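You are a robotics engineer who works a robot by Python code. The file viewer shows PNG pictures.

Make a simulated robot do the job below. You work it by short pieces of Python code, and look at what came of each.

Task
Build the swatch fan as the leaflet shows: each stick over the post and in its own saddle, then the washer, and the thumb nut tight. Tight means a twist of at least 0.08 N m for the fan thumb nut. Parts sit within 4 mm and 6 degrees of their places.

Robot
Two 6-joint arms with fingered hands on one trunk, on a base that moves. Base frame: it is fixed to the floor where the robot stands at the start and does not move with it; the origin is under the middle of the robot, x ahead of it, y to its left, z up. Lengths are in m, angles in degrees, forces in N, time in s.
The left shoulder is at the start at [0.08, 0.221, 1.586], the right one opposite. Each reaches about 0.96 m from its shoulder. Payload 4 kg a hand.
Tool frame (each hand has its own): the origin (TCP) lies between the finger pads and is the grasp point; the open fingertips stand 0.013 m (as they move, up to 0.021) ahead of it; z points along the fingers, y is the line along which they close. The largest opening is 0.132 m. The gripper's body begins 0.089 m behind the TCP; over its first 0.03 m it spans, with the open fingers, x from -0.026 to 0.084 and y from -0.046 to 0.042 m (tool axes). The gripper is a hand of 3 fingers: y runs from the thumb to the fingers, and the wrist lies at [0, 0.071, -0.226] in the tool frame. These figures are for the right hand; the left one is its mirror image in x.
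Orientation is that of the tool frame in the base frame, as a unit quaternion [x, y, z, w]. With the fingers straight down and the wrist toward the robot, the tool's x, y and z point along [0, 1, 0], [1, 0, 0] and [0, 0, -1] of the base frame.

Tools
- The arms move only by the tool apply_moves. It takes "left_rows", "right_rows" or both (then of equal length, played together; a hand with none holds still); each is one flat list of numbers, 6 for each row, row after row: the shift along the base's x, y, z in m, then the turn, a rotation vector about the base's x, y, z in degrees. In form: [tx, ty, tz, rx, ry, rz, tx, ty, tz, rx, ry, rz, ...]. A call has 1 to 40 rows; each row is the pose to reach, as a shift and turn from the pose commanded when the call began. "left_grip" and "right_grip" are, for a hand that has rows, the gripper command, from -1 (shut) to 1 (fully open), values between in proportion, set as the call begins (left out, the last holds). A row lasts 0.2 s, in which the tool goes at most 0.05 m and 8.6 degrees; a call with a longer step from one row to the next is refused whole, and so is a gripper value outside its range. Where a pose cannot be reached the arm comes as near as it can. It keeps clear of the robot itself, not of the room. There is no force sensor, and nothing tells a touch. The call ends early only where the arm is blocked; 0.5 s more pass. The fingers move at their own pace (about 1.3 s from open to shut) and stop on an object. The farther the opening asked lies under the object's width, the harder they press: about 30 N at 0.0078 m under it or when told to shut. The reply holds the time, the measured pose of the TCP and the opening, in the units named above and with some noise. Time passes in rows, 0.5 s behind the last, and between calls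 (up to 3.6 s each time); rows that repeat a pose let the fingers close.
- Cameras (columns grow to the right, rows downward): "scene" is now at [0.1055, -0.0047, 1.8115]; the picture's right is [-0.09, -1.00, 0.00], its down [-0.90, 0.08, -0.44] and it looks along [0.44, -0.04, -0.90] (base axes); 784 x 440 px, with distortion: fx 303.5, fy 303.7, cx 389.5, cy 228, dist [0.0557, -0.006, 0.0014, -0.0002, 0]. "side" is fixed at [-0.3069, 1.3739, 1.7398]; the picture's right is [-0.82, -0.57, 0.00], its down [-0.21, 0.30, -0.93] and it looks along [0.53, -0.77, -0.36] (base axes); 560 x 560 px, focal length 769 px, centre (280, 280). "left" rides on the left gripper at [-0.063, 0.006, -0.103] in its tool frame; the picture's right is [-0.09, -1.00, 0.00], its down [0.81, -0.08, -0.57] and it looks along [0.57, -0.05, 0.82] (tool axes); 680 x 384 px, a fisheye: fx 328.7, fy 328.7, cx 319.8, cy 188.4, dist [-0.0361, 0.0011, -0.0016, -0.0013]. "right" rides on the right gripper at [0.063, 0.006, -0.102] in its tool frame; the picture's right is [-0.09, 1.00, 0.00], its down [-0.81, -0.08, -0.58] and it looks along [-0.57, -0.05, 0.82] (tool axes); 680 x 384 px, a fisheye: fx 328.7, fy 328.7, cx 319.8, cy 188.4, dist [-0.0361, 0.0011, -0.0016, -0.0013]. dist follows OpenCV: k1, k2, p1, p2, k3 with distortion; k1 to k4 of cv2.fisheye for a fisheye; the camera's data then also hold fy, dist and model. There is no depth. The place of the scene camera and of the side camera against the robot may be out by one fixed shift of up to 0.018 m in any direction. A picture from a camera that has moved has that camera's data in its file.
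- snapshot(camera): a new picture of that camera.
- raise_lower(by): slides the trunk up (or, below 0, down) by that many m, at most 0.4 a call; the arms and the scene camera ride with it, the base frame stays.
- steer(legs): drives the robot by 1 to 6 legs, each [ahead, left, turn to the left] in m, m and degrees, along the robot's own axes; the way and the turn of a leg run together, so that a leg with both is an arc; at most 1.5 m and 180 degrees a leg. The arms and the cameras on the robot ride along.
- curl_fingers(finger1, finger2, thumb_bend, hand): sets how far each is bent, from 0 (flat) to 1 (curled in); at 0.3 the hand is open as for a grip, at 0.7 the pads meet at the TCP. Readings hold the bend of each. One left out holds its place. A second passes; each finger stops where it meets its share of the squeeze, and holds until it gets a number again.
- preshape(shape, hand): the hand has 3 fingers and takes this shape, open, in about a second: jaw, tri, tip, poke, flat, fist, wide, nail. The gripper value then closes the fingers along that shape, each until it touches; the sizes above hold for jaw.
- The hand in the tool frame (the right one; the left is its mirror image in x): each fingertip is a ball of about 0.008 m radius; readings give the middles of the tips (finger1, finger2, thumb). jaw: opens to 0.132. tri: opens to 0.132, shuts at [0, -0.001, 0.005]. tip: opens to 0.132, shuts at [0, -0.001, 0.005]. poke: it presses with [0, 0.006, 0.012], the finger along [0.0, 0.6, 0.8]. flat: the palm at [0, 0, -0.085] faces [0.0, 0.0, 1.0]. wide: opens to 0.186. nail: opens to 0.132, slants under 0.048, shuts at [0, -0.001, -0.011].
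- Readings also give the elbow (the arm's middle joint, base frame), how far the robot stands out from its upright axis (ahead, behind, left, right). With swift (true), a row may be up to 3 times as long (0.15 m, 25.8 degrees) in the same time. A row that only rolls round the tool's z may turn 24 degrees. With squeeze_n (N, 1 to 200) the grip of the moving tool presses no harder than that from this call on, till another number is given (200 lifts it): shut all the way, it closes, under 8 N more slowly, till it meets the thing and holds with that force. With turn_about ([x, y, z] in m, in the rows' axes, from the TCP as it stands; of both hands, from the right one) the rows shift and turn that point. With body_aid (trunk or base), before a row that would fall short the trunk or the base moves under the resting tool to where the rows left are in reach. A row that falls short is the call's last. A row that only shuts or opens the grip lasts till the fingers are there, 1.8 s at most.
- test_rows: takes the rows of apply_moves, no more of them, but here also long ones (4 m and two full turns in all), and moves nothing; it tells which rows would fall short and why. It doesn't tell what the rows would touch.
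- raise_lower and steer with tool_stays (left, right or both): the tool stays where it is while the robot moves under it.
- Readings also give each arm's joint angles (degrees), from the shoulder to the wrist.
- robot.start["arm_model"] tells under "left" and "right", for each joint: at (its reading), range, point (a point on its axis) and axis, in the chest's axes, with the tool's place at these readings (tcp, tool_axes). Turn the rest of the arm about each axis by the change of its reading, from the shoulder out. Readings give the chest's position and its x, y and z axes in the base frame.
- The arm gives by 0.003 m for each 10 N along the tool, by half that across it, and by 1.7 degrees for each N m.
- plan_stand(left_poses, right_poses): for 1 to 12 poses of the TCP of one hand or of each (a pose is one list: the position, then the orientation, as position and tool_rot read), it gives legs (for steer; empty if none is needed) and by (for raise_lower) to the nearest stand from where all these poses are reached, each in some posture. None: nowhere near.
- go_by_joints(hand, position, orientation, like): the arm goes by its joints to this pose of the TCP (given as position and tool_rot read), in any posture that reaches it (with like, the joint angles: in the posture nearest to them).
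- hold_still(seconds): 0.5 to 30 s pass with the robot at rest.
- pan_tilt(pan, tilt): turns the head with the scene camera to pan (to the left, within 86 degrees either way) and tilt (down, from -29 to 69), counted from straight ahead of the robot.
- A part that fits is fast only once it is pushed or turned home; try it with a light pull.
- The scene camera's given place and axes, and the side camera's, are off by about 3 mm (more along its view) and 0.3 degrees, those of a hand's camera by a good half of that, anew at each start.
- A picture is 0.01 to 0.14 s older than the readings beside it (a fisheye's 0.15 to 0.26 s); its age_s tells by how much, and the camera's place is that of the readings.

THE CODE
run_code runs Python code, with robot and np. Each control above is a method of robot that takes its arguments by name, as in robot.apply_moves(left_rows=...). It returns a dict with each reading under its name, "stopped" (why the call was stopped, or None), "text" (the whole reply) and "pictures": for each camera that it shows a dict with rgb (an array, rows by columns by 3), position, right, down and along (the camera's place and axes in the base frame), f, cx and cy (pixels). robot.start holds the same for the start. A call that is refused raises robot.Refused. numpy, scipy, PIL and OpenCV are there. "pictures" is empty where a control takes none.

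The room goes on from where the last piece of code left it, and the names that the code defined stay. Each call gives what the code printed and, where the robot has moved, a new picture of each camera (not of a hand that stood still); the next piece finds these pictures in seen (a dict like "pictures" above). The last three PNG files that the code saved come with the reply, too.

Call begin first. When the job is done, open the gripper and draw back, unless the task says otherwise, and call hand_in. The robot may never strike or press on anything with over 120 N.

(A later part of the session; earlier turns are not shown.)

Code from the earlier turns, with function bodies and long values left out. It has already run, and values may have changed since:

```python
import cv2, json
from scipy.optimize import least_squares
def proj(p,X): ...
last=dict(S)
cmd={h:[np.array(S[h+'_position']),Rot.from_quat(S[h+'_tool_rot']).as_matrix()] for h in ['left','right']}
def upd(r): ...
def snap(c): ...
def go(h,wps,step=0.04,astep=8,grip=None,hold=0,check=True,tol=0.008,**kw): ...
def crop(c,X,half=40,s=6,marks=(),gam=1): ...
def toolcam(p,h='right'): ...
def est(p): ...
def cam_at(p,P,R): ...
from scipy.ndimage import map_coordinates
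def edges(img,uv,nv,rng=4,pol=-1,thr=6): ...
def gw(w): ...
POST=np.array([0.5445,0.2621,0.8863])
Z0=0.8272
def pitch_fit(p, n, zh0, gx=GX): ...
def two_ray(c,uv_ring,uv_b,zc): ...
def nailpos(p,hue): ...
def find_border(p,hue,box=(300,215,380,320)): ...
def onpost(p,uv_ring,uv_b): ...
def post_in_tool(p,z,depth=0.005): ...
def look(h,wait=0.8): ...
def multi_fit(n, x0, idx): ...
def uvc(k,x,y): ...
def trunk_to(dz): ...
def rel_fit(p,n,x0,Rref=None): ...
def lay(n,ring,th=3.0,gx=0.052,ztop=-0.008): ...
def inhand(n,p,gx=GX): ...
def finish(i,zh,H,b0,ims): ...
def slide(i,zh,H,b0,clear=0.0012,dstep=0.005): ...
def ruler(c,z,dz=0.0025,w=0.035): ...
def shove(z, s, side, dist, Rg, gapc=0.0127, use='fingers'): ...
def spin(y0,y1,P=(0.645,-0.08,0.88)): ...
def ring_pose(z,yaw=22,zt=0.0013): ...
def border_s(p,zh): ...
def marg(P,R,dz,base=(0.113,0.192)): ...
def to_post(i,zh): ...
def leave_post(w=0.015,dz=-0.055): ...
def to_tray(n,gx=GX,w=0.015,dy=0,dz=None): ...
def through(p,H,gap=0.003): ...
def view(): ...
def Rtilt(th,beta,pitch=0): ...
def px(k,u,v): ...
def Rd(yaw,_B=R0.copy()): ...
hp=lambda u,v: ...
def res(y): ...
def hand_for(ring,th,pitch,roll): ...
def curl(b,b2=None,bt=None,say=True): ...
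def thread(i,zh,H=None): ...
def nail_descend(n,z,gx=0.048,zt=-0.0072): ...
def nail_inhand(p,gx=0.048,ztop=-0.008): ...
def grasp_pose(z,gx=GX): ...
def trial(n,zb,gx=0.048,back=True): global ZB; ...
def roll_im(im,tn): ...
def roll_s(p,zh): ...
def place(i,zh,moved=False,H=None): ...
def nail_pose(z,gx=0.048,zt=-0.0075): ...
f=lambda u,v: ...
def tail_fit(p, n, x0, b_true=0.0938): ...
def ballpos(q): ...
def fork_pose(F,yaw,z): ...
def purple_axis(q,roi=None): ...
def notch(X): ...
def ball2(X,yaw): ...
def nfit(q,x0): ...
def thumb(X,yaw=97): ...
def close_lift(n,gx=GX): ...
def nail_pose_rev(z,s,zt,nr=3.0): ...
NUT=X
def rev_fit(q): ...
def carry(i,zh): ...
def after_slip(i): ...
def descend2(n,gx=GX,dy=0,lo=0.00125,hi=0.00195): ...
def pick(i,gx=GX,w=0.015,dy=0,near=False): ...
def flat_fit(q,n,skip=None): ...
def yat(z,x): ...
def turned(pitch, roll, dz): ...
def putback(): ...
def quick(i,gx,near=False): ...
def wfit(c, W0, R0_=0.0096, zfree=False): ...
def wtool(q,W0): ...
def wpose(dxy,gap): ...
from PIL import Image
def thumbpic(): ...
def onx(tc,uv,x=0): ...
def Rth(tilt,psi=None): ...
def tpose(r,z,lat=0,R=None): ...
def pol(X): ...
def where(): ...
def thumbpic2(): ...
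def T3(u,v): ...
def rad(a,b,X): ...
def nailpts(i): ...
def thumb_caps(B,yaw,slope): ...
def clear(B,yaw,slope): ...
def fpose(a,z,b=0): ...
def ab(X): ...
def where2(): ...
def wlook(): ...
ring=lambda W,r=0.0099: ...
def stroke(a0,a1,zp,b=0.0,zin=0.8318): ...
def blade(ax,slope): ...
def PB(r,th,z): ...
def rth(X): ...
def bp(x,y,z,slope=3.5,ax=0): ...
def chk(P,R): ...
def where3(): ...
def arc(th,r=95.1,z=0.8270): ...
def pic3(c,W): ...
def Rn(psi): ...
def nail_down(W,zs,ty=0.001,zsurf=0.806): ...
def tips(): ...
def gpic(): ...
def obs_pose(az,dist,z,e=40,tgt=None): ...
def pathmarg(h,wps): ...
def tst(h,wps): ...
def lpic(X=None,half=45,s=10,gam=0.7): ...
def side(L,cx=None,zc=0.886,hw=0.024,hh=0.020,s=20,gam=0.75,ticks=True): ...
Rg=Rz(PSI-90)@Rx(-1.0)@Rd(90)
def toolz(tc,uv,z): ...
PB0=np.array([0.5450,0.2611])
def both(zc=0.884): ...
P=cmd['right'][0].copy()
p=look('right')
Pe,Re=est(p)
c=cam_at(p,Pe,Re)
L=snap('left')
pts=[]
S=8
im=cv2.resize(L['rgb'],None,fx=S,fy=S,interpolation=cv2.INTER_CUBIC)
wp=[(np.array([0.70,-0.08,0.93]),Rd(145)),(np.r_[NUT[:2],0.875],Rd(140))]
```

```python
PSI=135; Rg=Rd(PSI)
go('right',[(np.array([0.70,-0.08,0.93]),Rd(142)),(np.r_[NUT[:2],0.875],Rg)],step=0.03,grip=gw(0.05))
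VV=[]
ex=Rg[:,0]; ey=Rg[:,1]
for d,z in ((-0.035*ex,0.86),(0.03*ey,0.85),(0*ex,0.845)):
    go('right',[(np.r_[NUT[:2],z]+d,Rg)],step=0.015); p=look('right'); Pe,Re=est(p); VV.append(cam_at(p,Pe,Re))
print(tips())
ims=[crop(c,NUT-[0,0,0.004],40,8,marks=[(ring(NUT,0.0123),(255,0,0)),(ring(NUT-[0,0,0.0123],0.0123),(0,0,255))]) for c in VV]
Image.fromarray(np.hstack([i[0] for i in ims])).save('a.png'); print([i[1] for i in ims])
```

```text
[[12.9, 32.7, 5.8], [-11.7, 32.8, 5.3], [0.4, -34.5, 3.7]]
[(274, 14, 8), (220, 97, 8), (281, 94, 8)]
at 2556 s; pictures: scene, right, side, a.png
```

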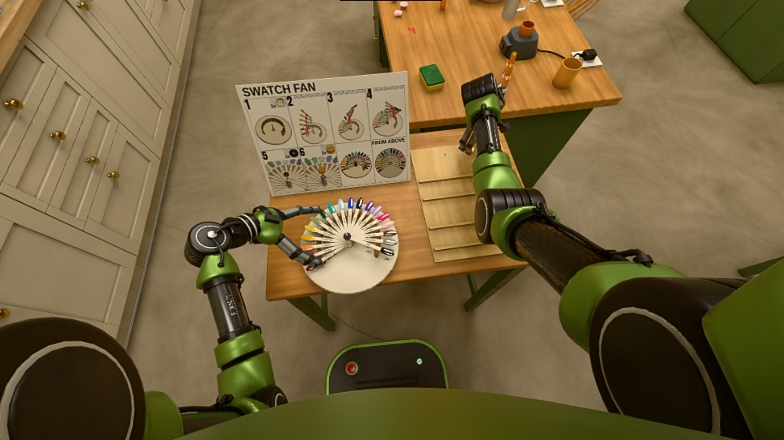

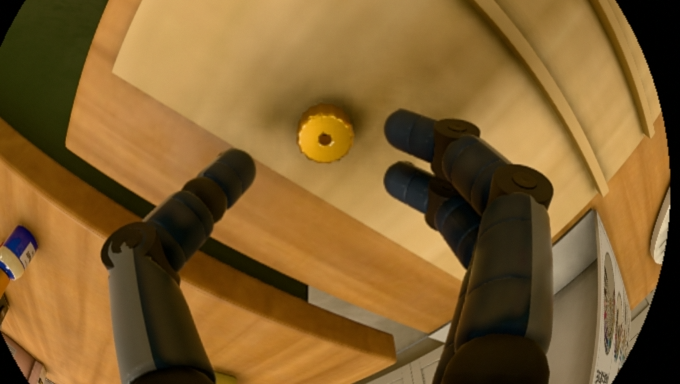

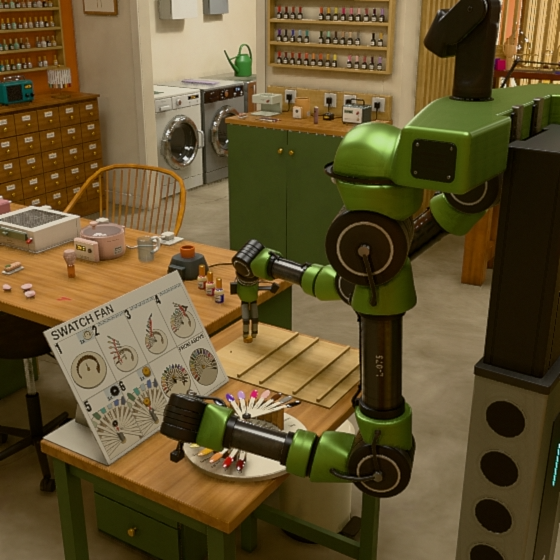

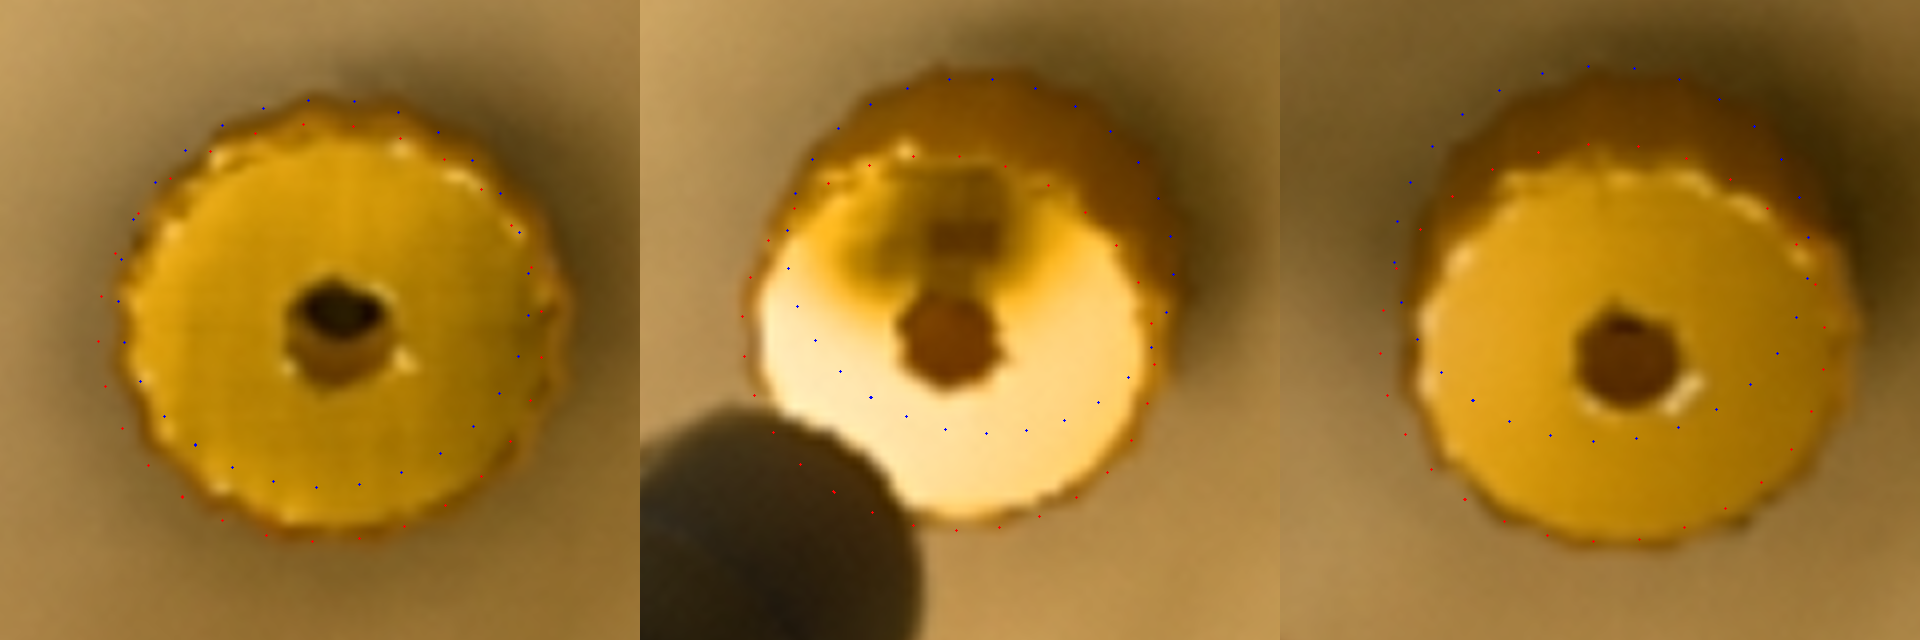

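```python
uvs=[(i[1][0]+u/8,i[1][1]+v/8) for i,(u,v) in zip(ims,((342,334),(310,338),(350,359)))]
sol=least_squares(lambda X:np.concatenate([proj(c,X)[0]-uv for c,uv in zip(VV,uvs)]),NUT.copy(),x_scale=0.001); print(sol.x,sol.fun.round(1))
N1=sol.x.copy()
def nutfit(c,W,r0=0.0122,rng=(5,2.5),a=(-70,71)):
    img=c['rgb'].astype(float)[...,2]; W=np.array(W,float); d=W[:2]-c['position'][:2]; a0=np.arctan2(d[1],d[0])
    # hole: dark disc on the bright top
    g=c['rgb'].astype(float)[...,1]; t=np.radians(np.arange(0,360,20)); N=np.c_[np.cos(t),np.sin(t),0*t]
    best=(-1e9,None)
    for dx in np.arange(-0.004,0.0041,0.0002):
        for dy in np.arange(-0.004,0.0041,0.0002):
            X=W+[dx,dy,0]; i_=proj(c,X+N*0.0021); o_=proj(c,X+N*0.0038)
            s=np.sqrt(np.maximum(map_coordinates(g,[o_[:,1],o_[:,0]],order=1)-map_coordinates(g,[i_[:,1],i_[:,0]],order=1),0)).sum()
            if s>best[0]: best=(s,X)
    return best[1],best[0]
print(nutfit(VV[2],N1))
d=np.zeros(3)
for z in (0.834,0.8245):
    P=N1-Rg@np.array([0,0.0005,0]); P[2]=z; P[:2]-=d[:2]
    go('right',[(P,Rg)],step=0.005); p=look('right'); Pe,Re=est(p); c=cam_at(p,Pe,Re); d=0.5*d+0.5*(Pe-P)
    Nn,sc_=nutfit(c,N1); print(z,((Pe-P)*1000).round(1),Nn,round(sc_),'tool',(Re.T@(Nn-Pe)*1000).round(1)); N1[:2]=Nn[:2]
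Image.fromarray(crop(c,N1,100,5,marks=[(ring(N1,0.0123),(255,0,0)),(ring(N1-[0,0,0.0123],0.0123),(0,0,255))])[0]).save('a.png')
```

```text
[ 0.8395 -0.1341  0.8225] [-0.2 -0.7  1.1  1.6 -0.7 -0.9]
(array([ 0.8397, -0.1337,  0.8225]), 174.15883550727483)
0.834 [ 0.9 -1.3 -1.6] [ 0.8395 -0.1351  0.8225] 157 tool [0.4 1.4 9.9]
0.8245 [ 1.1 -0.2 -0.4] [ 0.8407 -0.1339  0.8225] 150 tool [-0.9  0.6  1.6]
at 2560 s; pictures: scene, right, side, a.png
```

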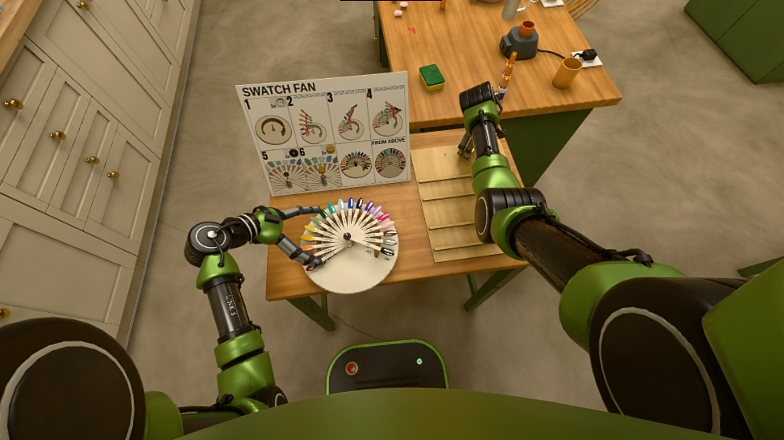

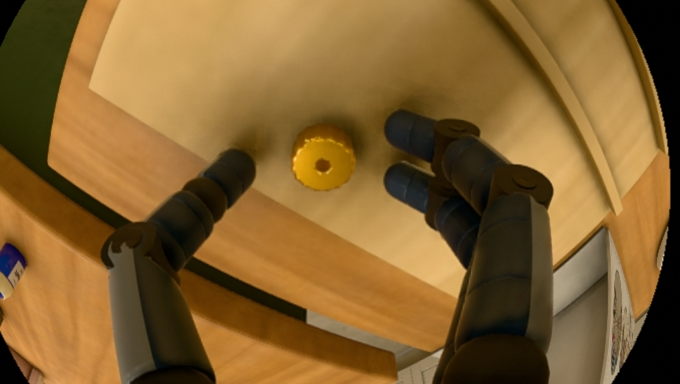

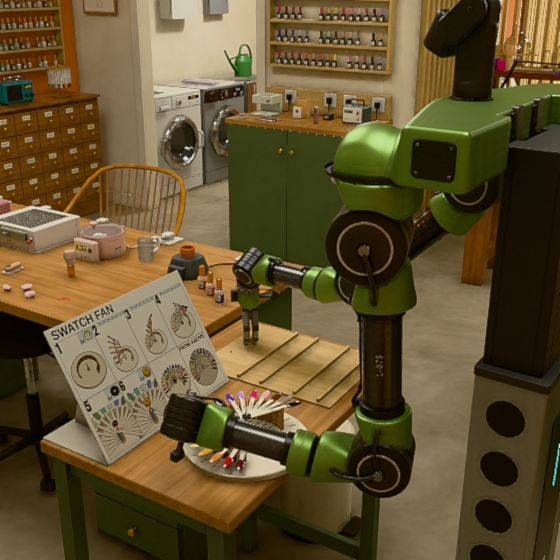

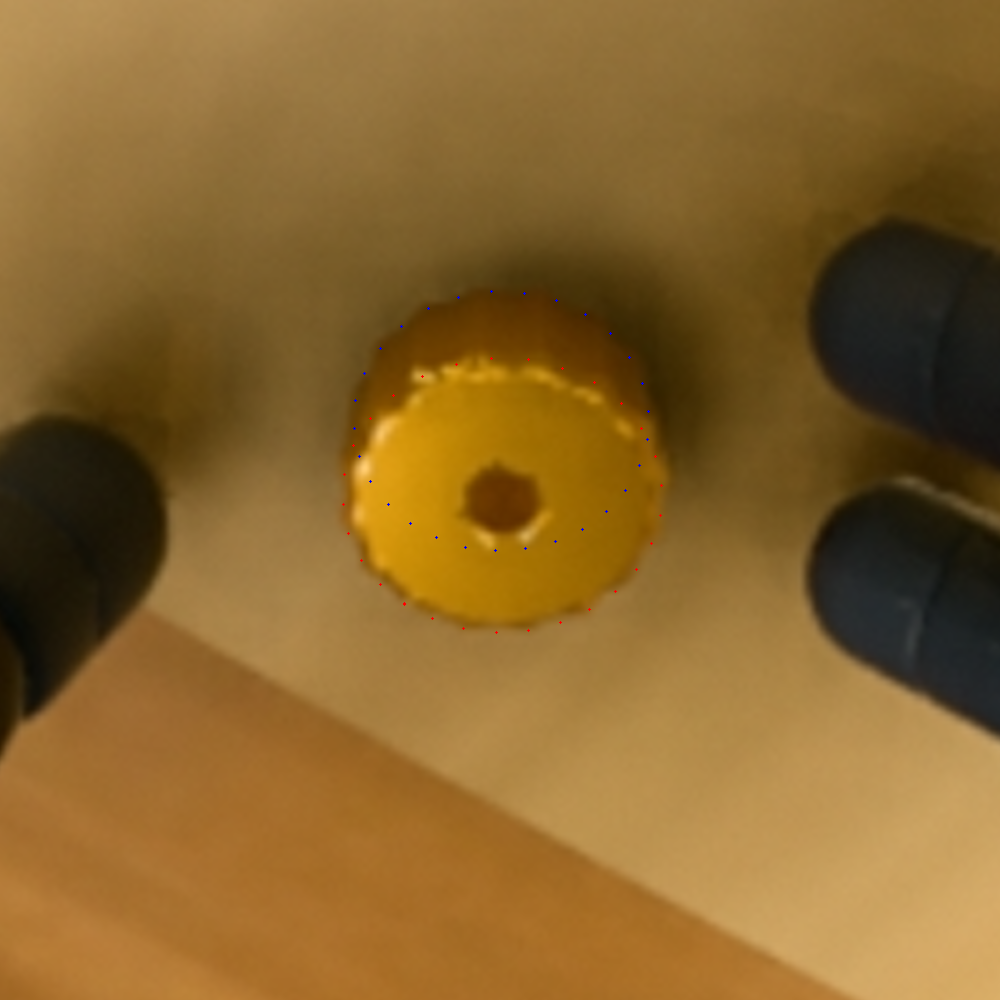

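```python
for z in (0.823,0.822,0.821,0.820):
    P=N1-Rg@np.array([0,0.0017,0]); P[2]=z; P[:2]-=d[:2]
    go('right',[(P,Rg)],step=0.005); p=look('right'); Pe,Re=est(p); c=cam_at(p,Pe,Re); d=0.5*d+0.5*(Pe-P)
    Nn,sc_=nutfit(c,N1); print(z,((Pe-P)*1000).round(1),Nn,round(sc_),'tool',(Re.T@(Nn-Pe)*1000).round(1),tips(),proj(c,Nn)[0].round(1)); N1[:2]=0.5*(N1[:2]+Nn[:2])
    if Pe[2]-z>0.001: break
```

```text
0.823 [ 1.2 -1.1 -0.2] [ 0.8403 -0.1349  0.8225] 153 tool [0.7 2.1 0.3] [[12.9, 32.7, 5.8], [-11.7, 32.8, 5.3], [0.4, -34.5, 3.7]] [325.9 163. ]
0.822 [ 0.  -0.8  0.1] [ 0.8397 -0.1346  0.8225] 149 tool [ 0.1  1.5 -0.4] [[12.9, 32.7, 5.8], [-11.7, 32.8, 5.3], [0.4, -34.5, 3.7]] [324.5 165.7]
0.821 [ 0.2 -1.  -0.1] [ 0.8399 -0.1351  0.8225] 145 tool [ 0.2  1.4 -1.6] [[12.9, 32.7, 5.8], [-11.7, 32.8, 5.3], [0.4, -34.5, 3.7]] [324.3 167. ]
0.82 [ 0.4 -0.9  0.6] [ 0.84   -0.135   0.8225] 151 tool [ 0.1  1.6 -1.9] [[12.9, 32.7, 5.8], [-11.7, 32.8, 5.3], [0.3, -34.2, 3.7]] [324.8 167.5]
at 2566 s; pictures: scene, right, side
```

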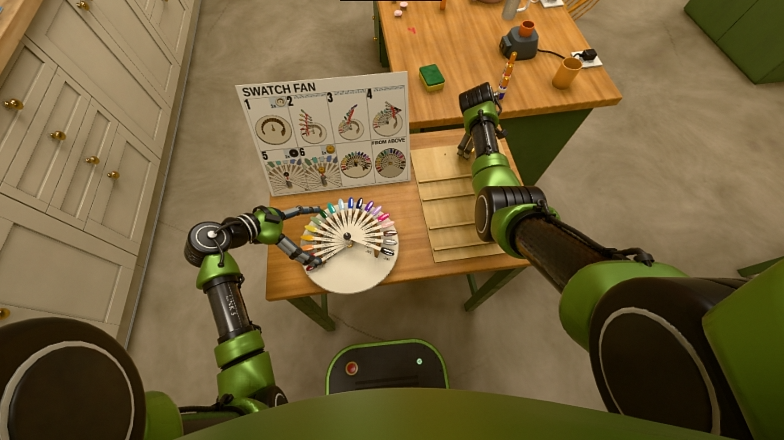

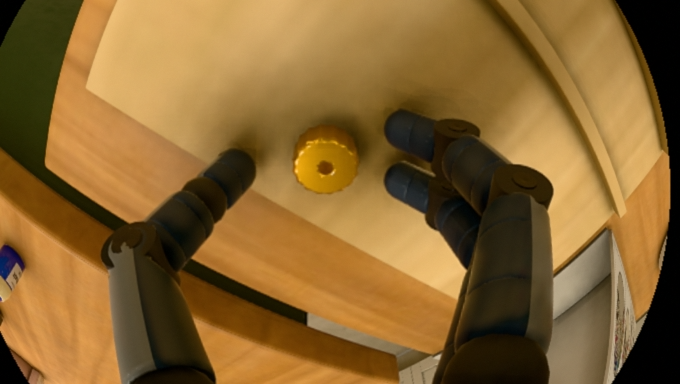

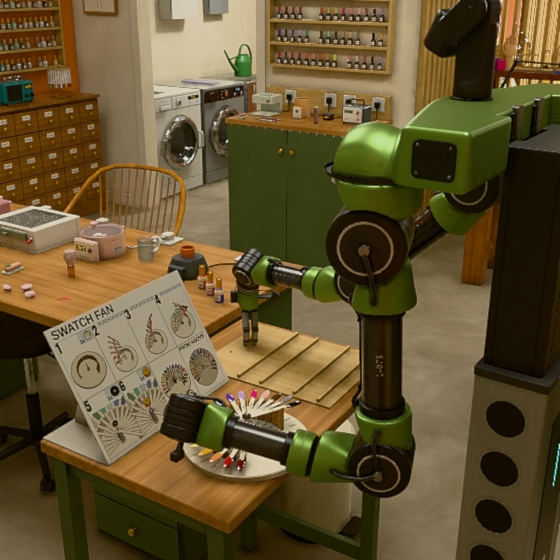

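```python
P=cmd['right'][0].copy(); P[2]=0.8213
go('right',[(P,Rg)],check=False)
go('right',[(P,Rg)],grip=-1,squeeze_n=8,check=False,hold=8); print(last['right_gripper_width'],tips())
def npic():
    q=snap('right'); return crop(toolcam(q),np.array([0,0,0.003]),60,5,gam=0.8)[0],q
ims=[npic()[0]]
go('right',[(P+[0,0,0.02],Rg)],step=0.003); upd(robot.hold_still(seconds=0.6)); print(last['right_gripper_width'],tips()); ims.append(npic()[0])
upd(robot.hold_still(seconds=4)); print(last['right_gripper_width'],tips()); im,q=npic(); ims.append(im)
Image.fromarray(np.hstack(ims)).save('a.png')
```

```text
0.016 [[11.6, 18.4, 4.9], [-12.7, 18.6, 5.7], [0.1, -16.1, 3.4]]
0.0164 [[11.6, 18.4, 4.9], [-12.7, 18.6, 5.7], [-0.2, -15.0, 4.5]]
0.015 [[11.6, 18.4, 4.9], [-11.7, 18.1, 6.3], [0.2, -15.9, 4.2]]
at 2575 s; pictures: scene, right, side, a.png
```

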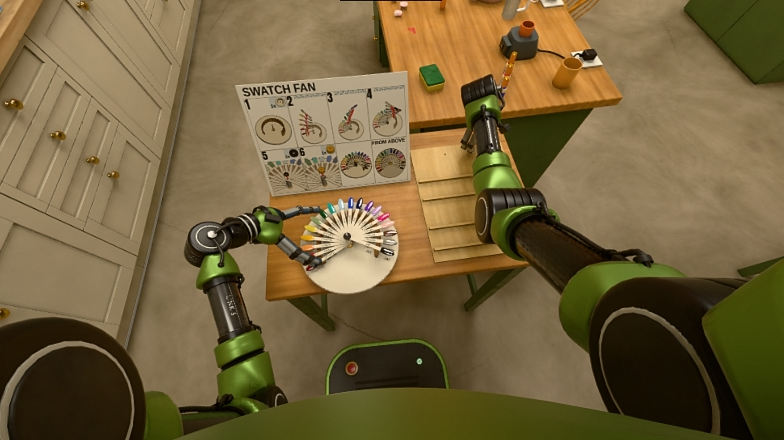

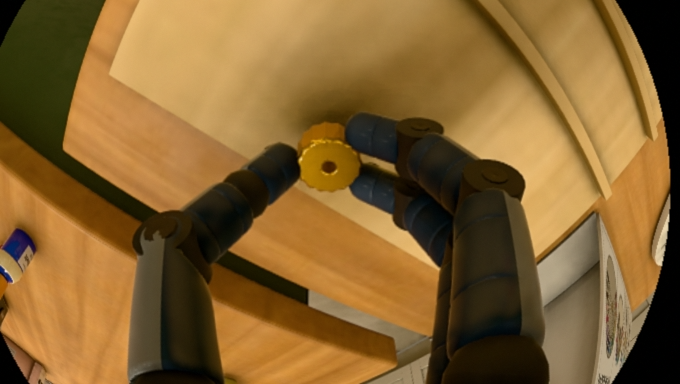

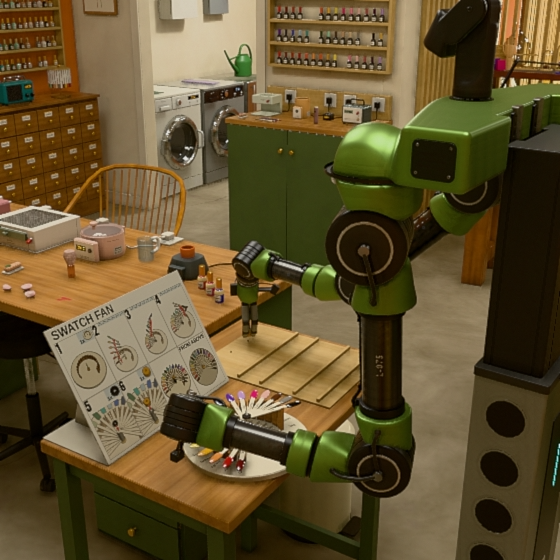

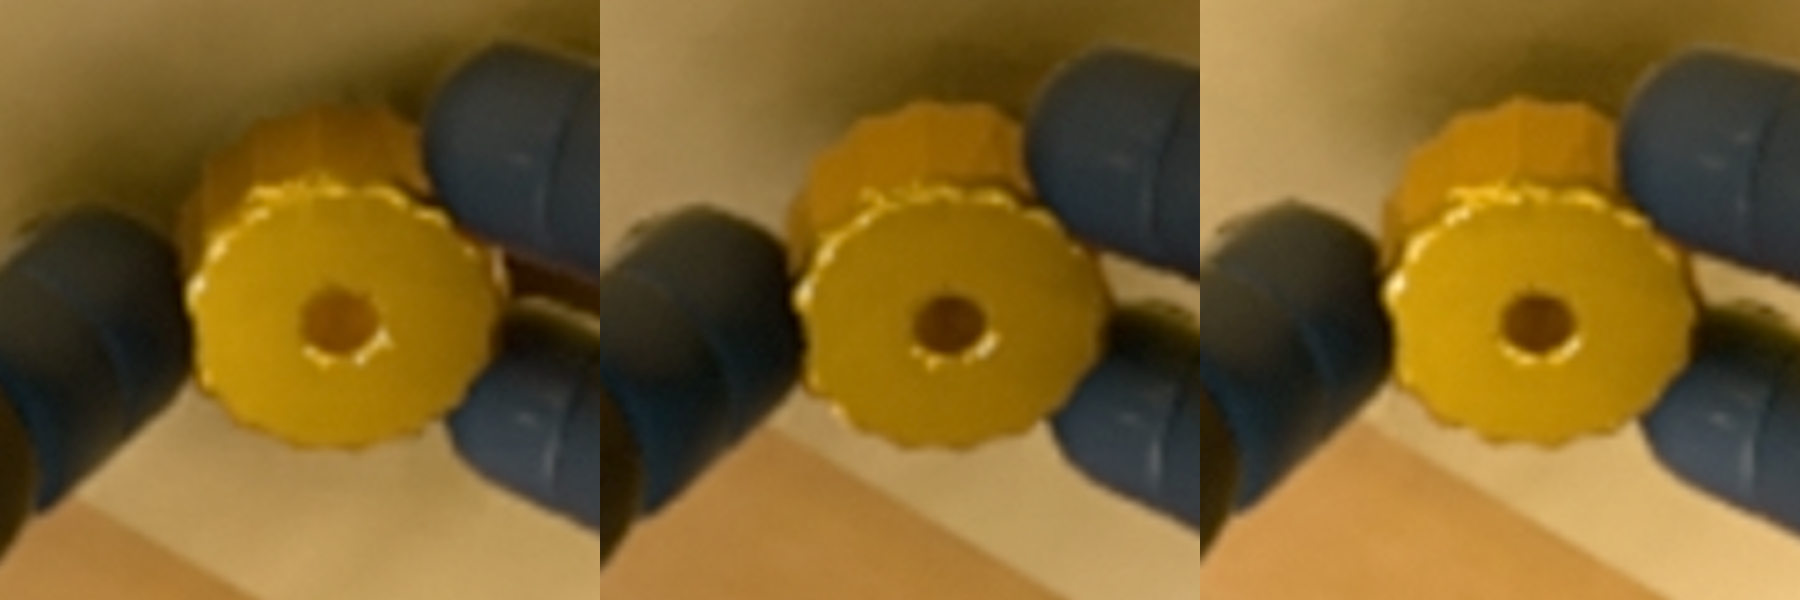

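```python
PSI=180; Rg=Rd(PSI)
wp=[(np.r_[cmd['right'][0][:2],0.89],Rd(135)),(np.array([0.68,-0.05,0.93]),Rd(145)),(np.array([0.57,0.12,0.93]),Rd(165)),(np.r_[PB0+[0.003,0],0.925],Rg)]
print(tst('right',wp),pathmarg('right',wp)[:2])
go('right',wp,step=0.022,astep=4)
go('right',[(np.r_[PB0+[0.003,0],0.912],Rg)],step=0.004)
def both2(zc=0.888,marks=()):
    p=look('right'); Pe,Re=est(p); c=cam_at(p,Pe,Re); L=snap('left'); print('est',Pe,'cmd',cmd['right'][0],last['right_gripper_width'],tips())
    a=side(L,zc=zc,hh=0.0225,hw=0.024)
    mk=[(np.r_[PB0,0.8744]+ring(np.zeros(3),0.0099),(255,0,0)),(np.r_[PB0,0.8863]+ring(np.zeros(3),0.0014),(0,255,0))]+list(marks)
    b,inf=crop(c,Pe+Re@np.array([0,0.002,0.010]),50,9,marks=mk,gam=0.75)
    Image.fromarray(np.hstack([a[:900],b[:900]])).save('a.png'); return Pe,Re,c,L,p,inf
Pe,Re,c,L,p,inf=both2(0.893)
```

```text
OK (23, 12)
est [0.5483 0.2597 0.9121] cmd [0.548  0.2611 0.912 ] 0.0154 [[11.6, 18.4, 4.9], [-11.6, 17.7, 4.7], [-0.4, -14.8, 5.2]]
at 2584 s; pictures: scene, right, side, a.png
```

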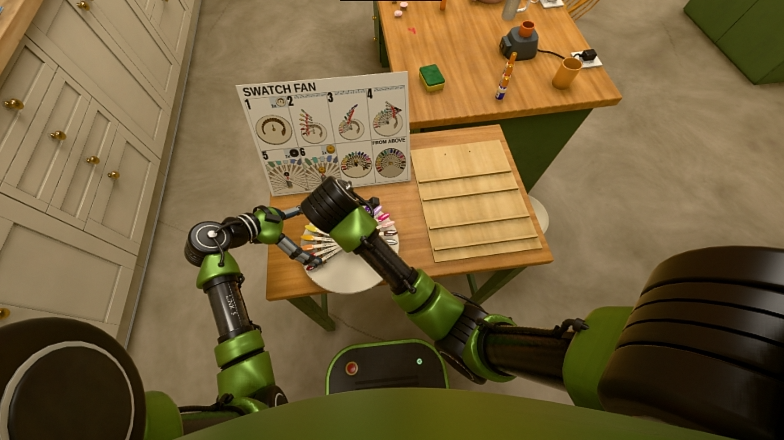

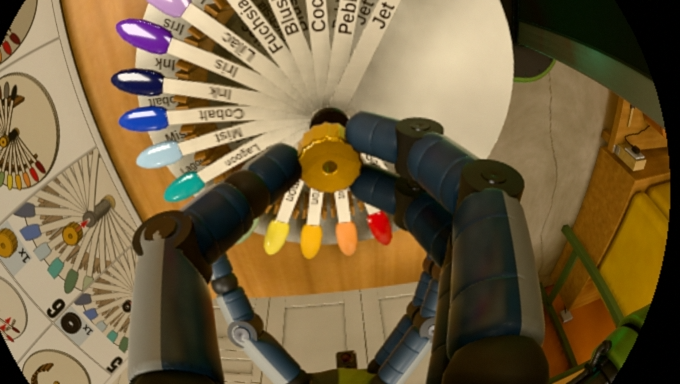

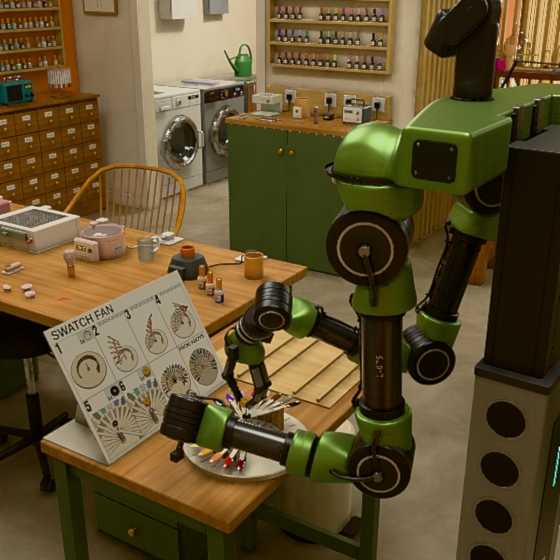

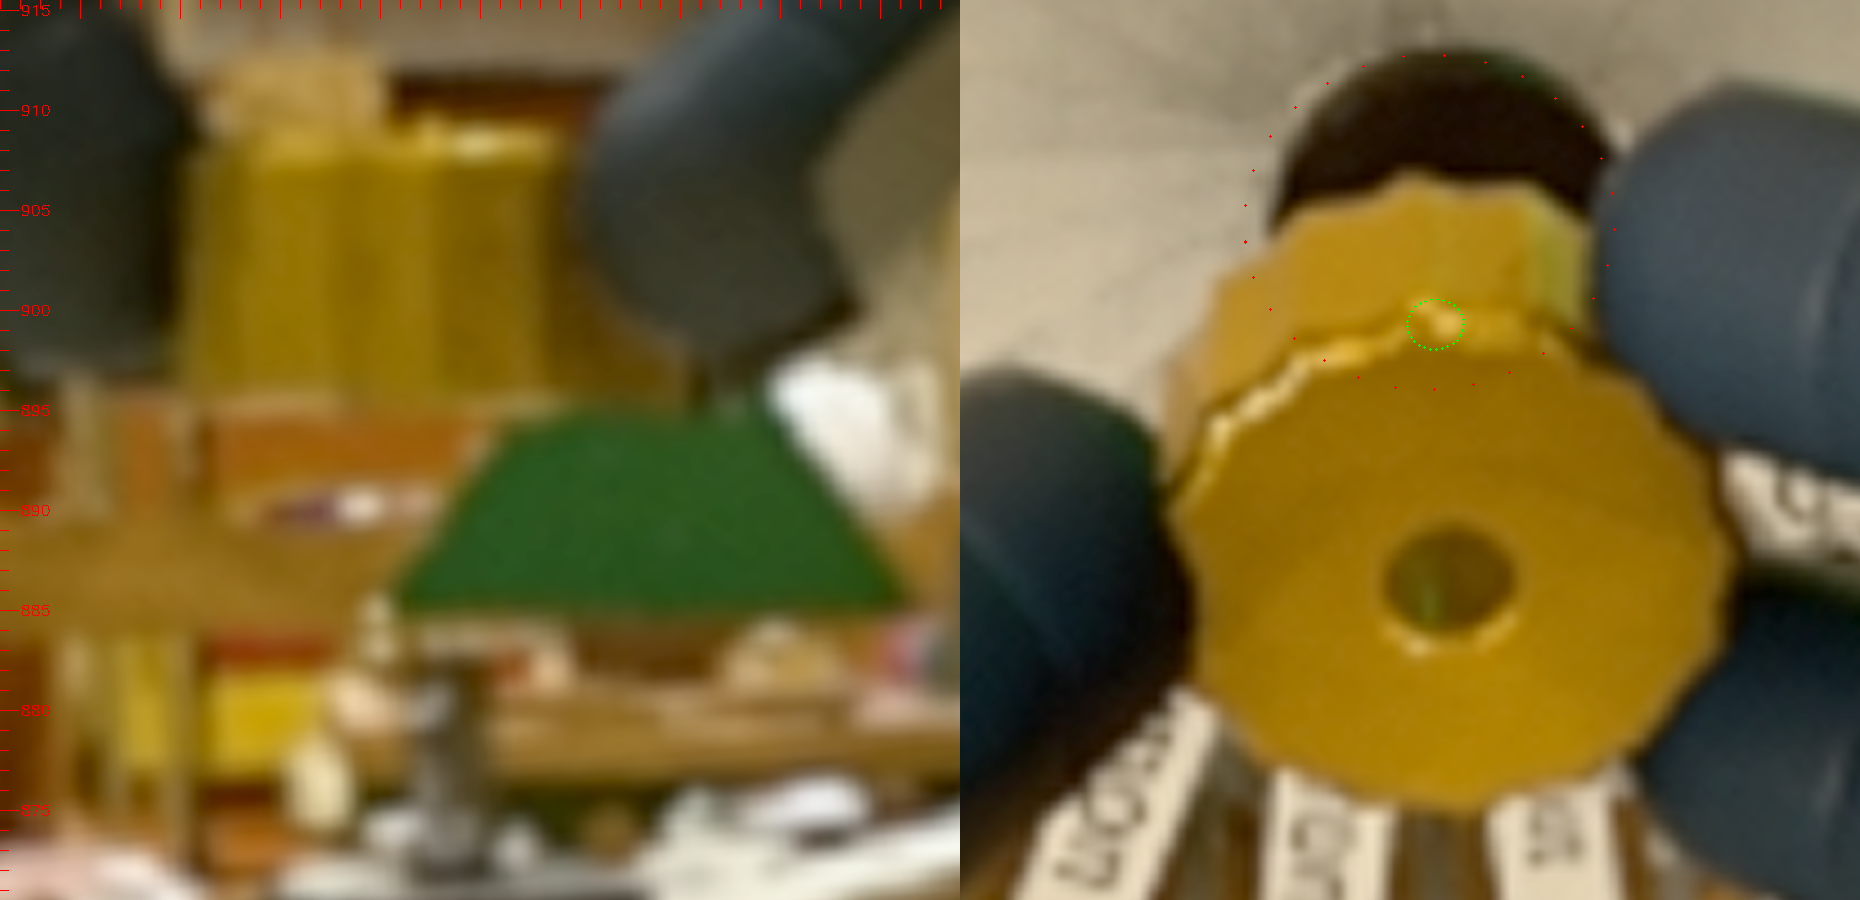

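```python
u0,v0,s=inf
Nh=toolz(toolcam(p),(u0+490/s,v0+582/s),0.0012); print('nut top tool',Nh*1000,'world',Pe+Re@Nh)
def washer_near(c,xy):
    # near (camera-side) bottom rim of the seated washer
    img=c['rgb'].astype(float).mean(2); W=np.r_[xy,0.8706]; d=c['position'][:2]-W[:2]; a0=np.arctan2(d[1],d[0]); t=a0+np.radians(np.arange(-60,61,8)); N=np.c_[np.cos(t),np.sin(t),0*t]
    for rng in (4,2):
        X=W+0.0097*N; uv=proj(c,X); nv=proj(c,X+N*1e-4)-uv; nv/=np.linalg.norm(nv,axis=1,keepdims=True)
        d_,ok=edges(img,uv,nv,rng,1,4); tgt=uv+nv*d_[:,None]
        s_=least_squares(lambda v:((proj(c,W+[v[0]/1e3,v[1]/1e3,0]+0.0097*N)-tgt)*nv).sum(1)[ok]/0.3,[0,0],loss='cauchy'); W=W+[s_.x[0]/1e3,s_.x[1]/1e3,0]
    return W,int(ok.sum())
Ww,n=washer_near(c,PB0); print('washer',Ww,n)
T=Pe+Re@Nh
mk=[(ring(Ww,0.0097),(255,0,0)),(ring(T,0.0125),(0,255,0)),(ring(T,0.003),(0,255,0)),(ring(T-[0,0,0.0124],0.0125),(0,0,255))]
Image.fromarray(crop(c,Pe+Re@np.array([0,0.002,0.010]),50,10,marks=mk,gam=0.75)[0]).save('a.png')
```

```text
nut top tool [-1.5235  3.2646  1.2   ] world [0.545  0.2612 0.9109]
washer [0.5438 0.262  0.8706] 16
at 2584 s; pictures: a.png
```

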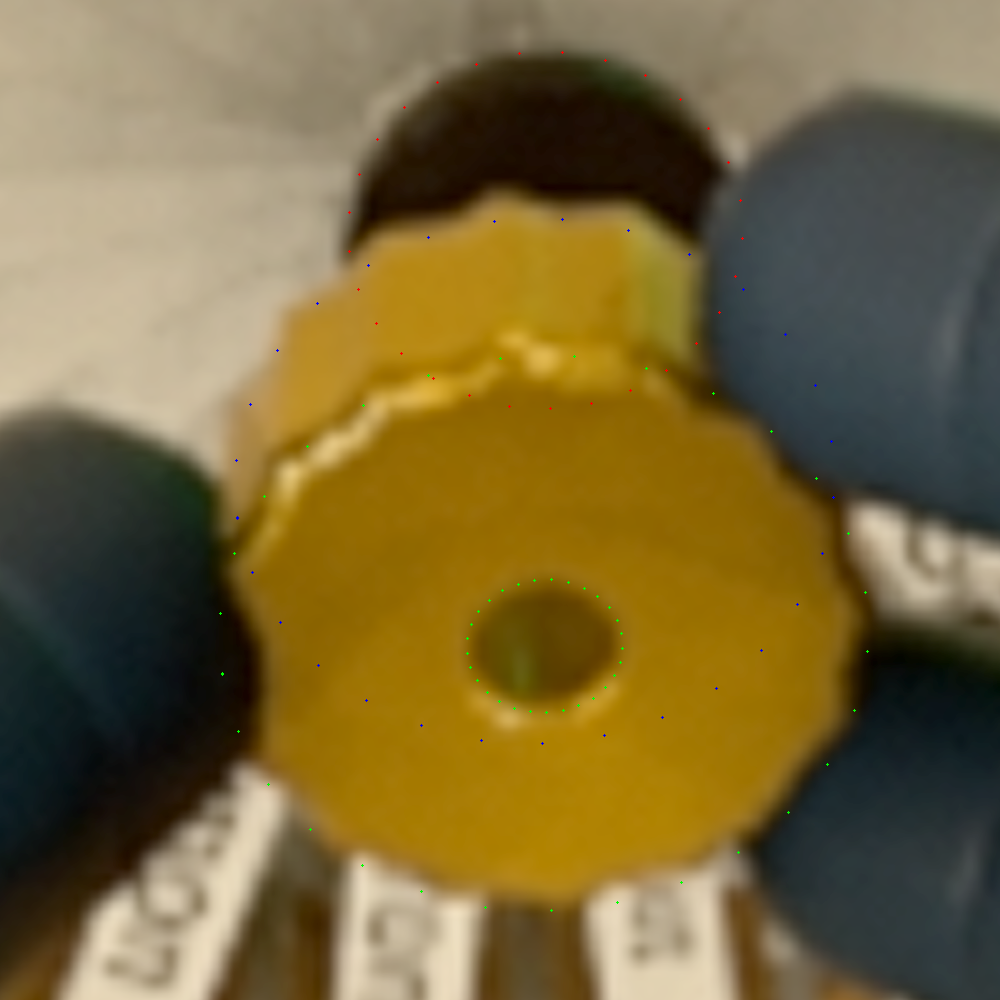

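```python
P=cmd['right'][0]+[-0.0012,0.0009,-0.010]
go('right',[(P,Rg)],step=0.002); Pe,Re,c,L,p,inf=both2(0.886)
Ww,n=washer_near(c,Ww[:2]); print('washer',Ww,n,'nut',Pe+Re@Nh)
def nut_tool(p,z=0.0012):
    tc=toolcam(p); X,sc_=nutfit(tc,np.array([Nh[0],Nh[1],z])); return X,sc_
print(nut_tool(p))
```

```text
est [0.547 0.26  0.901] cmd [0.5468 0.262  0.902 ] 0.0154 [[11.6, 18.4, 4.9], [-11.6, 17.7, 4.7], [-0.4, -14.8, 5.2]]
washer [0.5437 0.2611 0.8706] 16 nut [0.5437 0.2615 0.8998]
(array([-0.0013,  0.0033,  0.0012]), 139.30740552889225)
at 2587 s; pictures: scene, right, side, a.png
```

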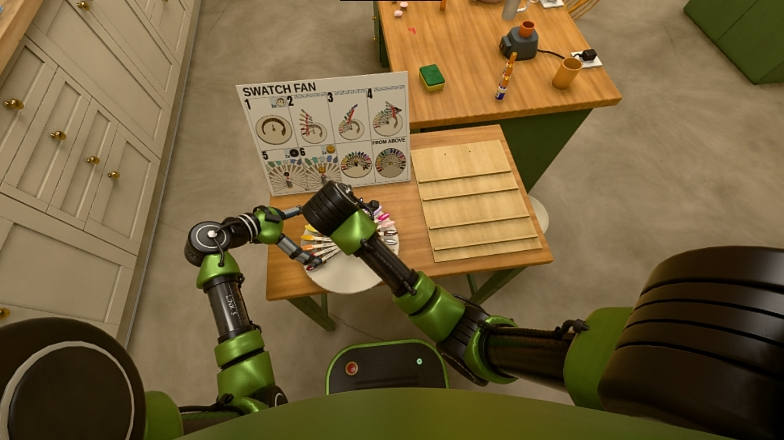

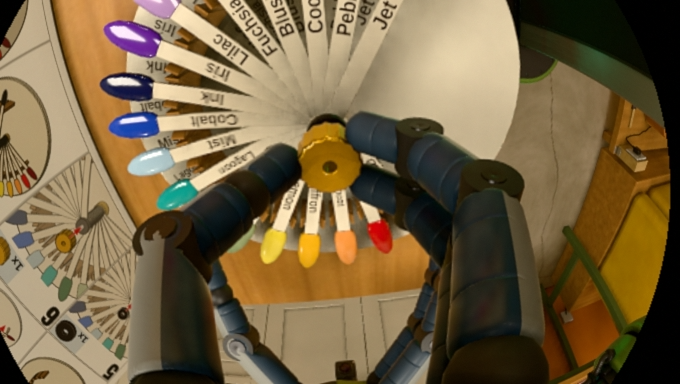

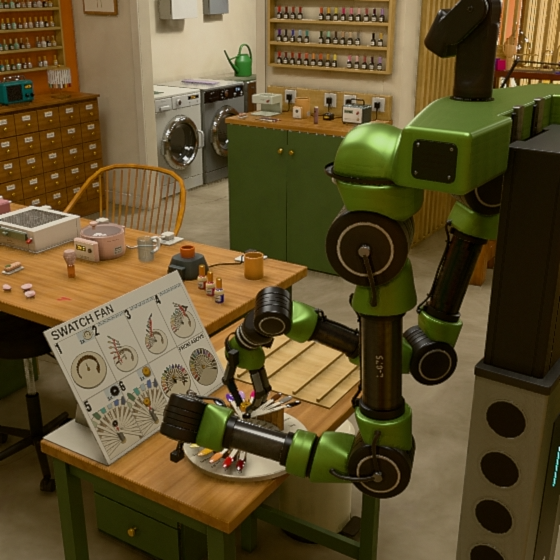

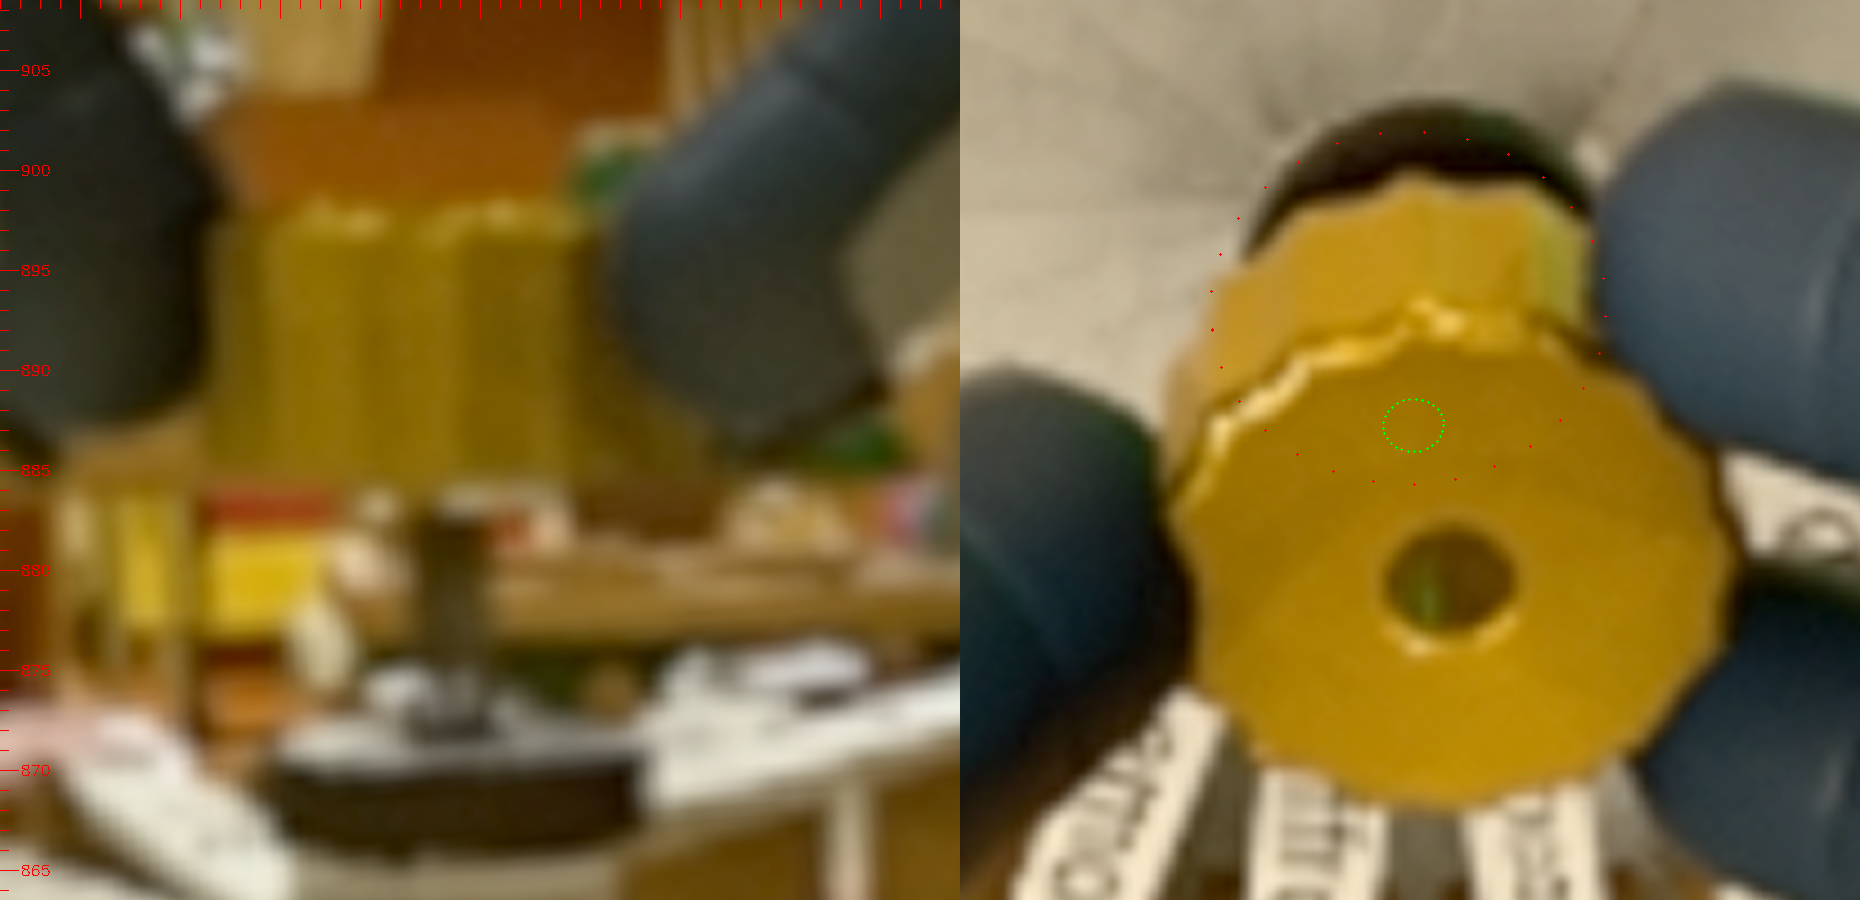

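```python
ims=[]
for dz in (0.003,0.0015,0.0015):
    P=cmd['right'][0]+[0,0,-dz]
    go('right',[(P,Rg)],step=0.001); p=look('right'); Pe,Re=est(p); L=snap('left'); X,sc_=nut_tool(p)
    print(P[2].round(4),((Pe-P)*1000).round(1),(X*1000).round(1),last['right_gripper_width'],tips())
    ims.append(side(L,zc=0.882,hh=0.02,hw=0.02,s=15))
    if Pe[2]-P[2]>0.0012: break
Image.fromarray(np.hstack(ims)).save('a.png')
```

```text
0.899 [ 0.3 -0.1 -0.1] [-1.3  3.3  1.2] 0.0154 [[11.6, 18.4, 4.9], [-11.6, 17.7, 4.7], [-0.4, -14.8, 5.2]]
0.8975 [ 0.2 -0.4 -0.2] [-0.7  3.5  1.2] 0.0136 [[11.5, 15.8, 5.1], [-11.8, 15.8, 3.9], [0.0, -13.5, 4.5]]
0.896 [ 0.6 -0.8 -0.5] [-0.5  3.7  1.2] 0.0124 [[12.0, 15.0, 5.0], [-12.0, 16.5, 4.8], [-0.2, -11.8, 3.8]]
at 2591 s; pictures: scene, right, side, a.png
```

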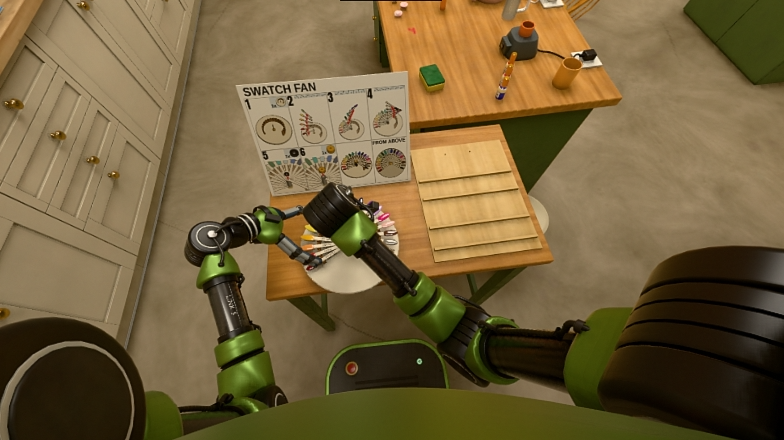

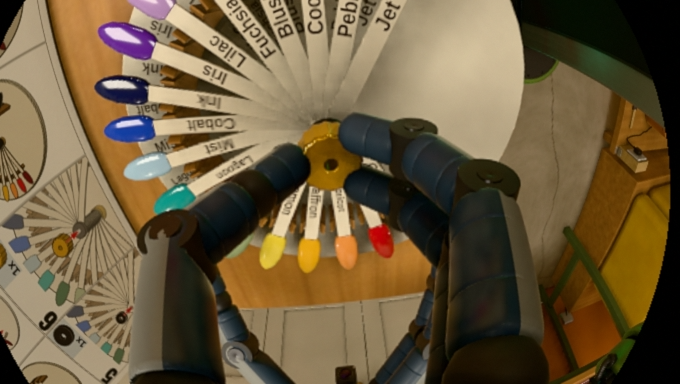

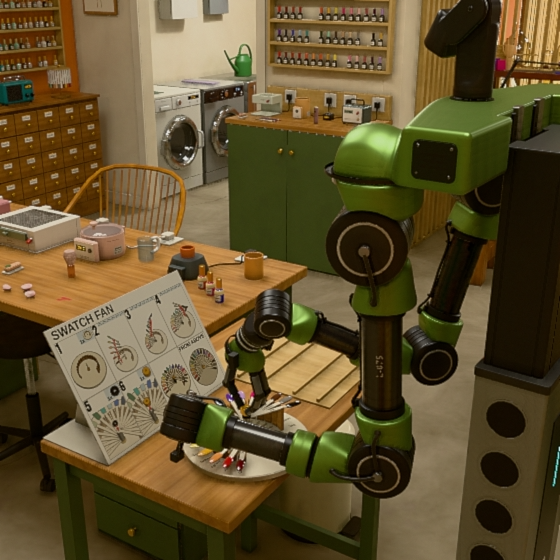

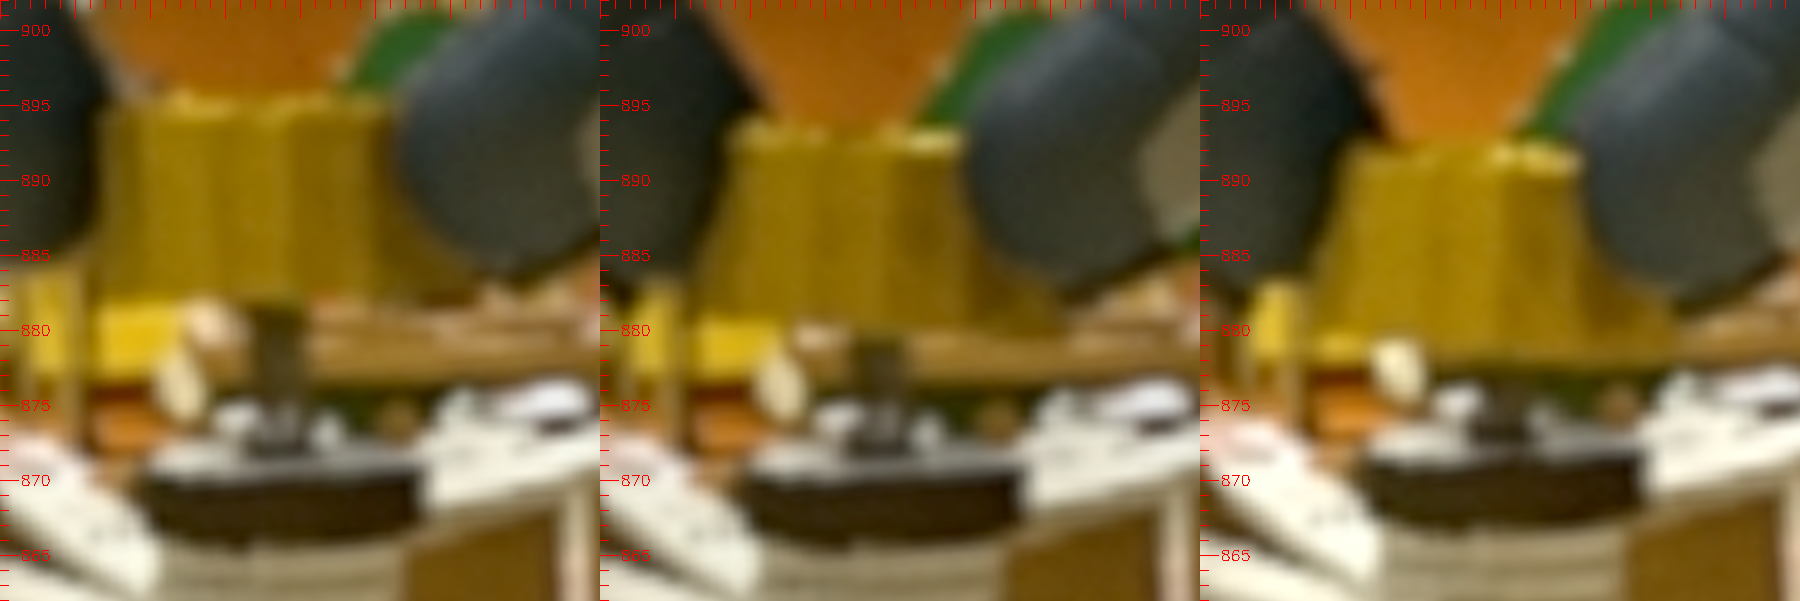

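```python
P=cmd['right'][0].copy()
go('right',[(P,Rg)],grip=gw(0.042),hold=6,check=False); print(tips())
Pe,Re,c,L,p,inf=both2(0.882)
```

```text
[[12.2, 28.7, 4.8], [-12.0, 29.2, 5.2], [-0.2, -29.6, 3.8]]
est [0.5474 0.261  0.8956] cmd [0.5468 0.262  0.896 ] 0.0423 [[12.2, 28.7, 4.8], [-12.0, 29.2, 5.2], [-0.2, -29.6, 3.8]]
at 2594 s; pictures: scene, right, side, a.png
```

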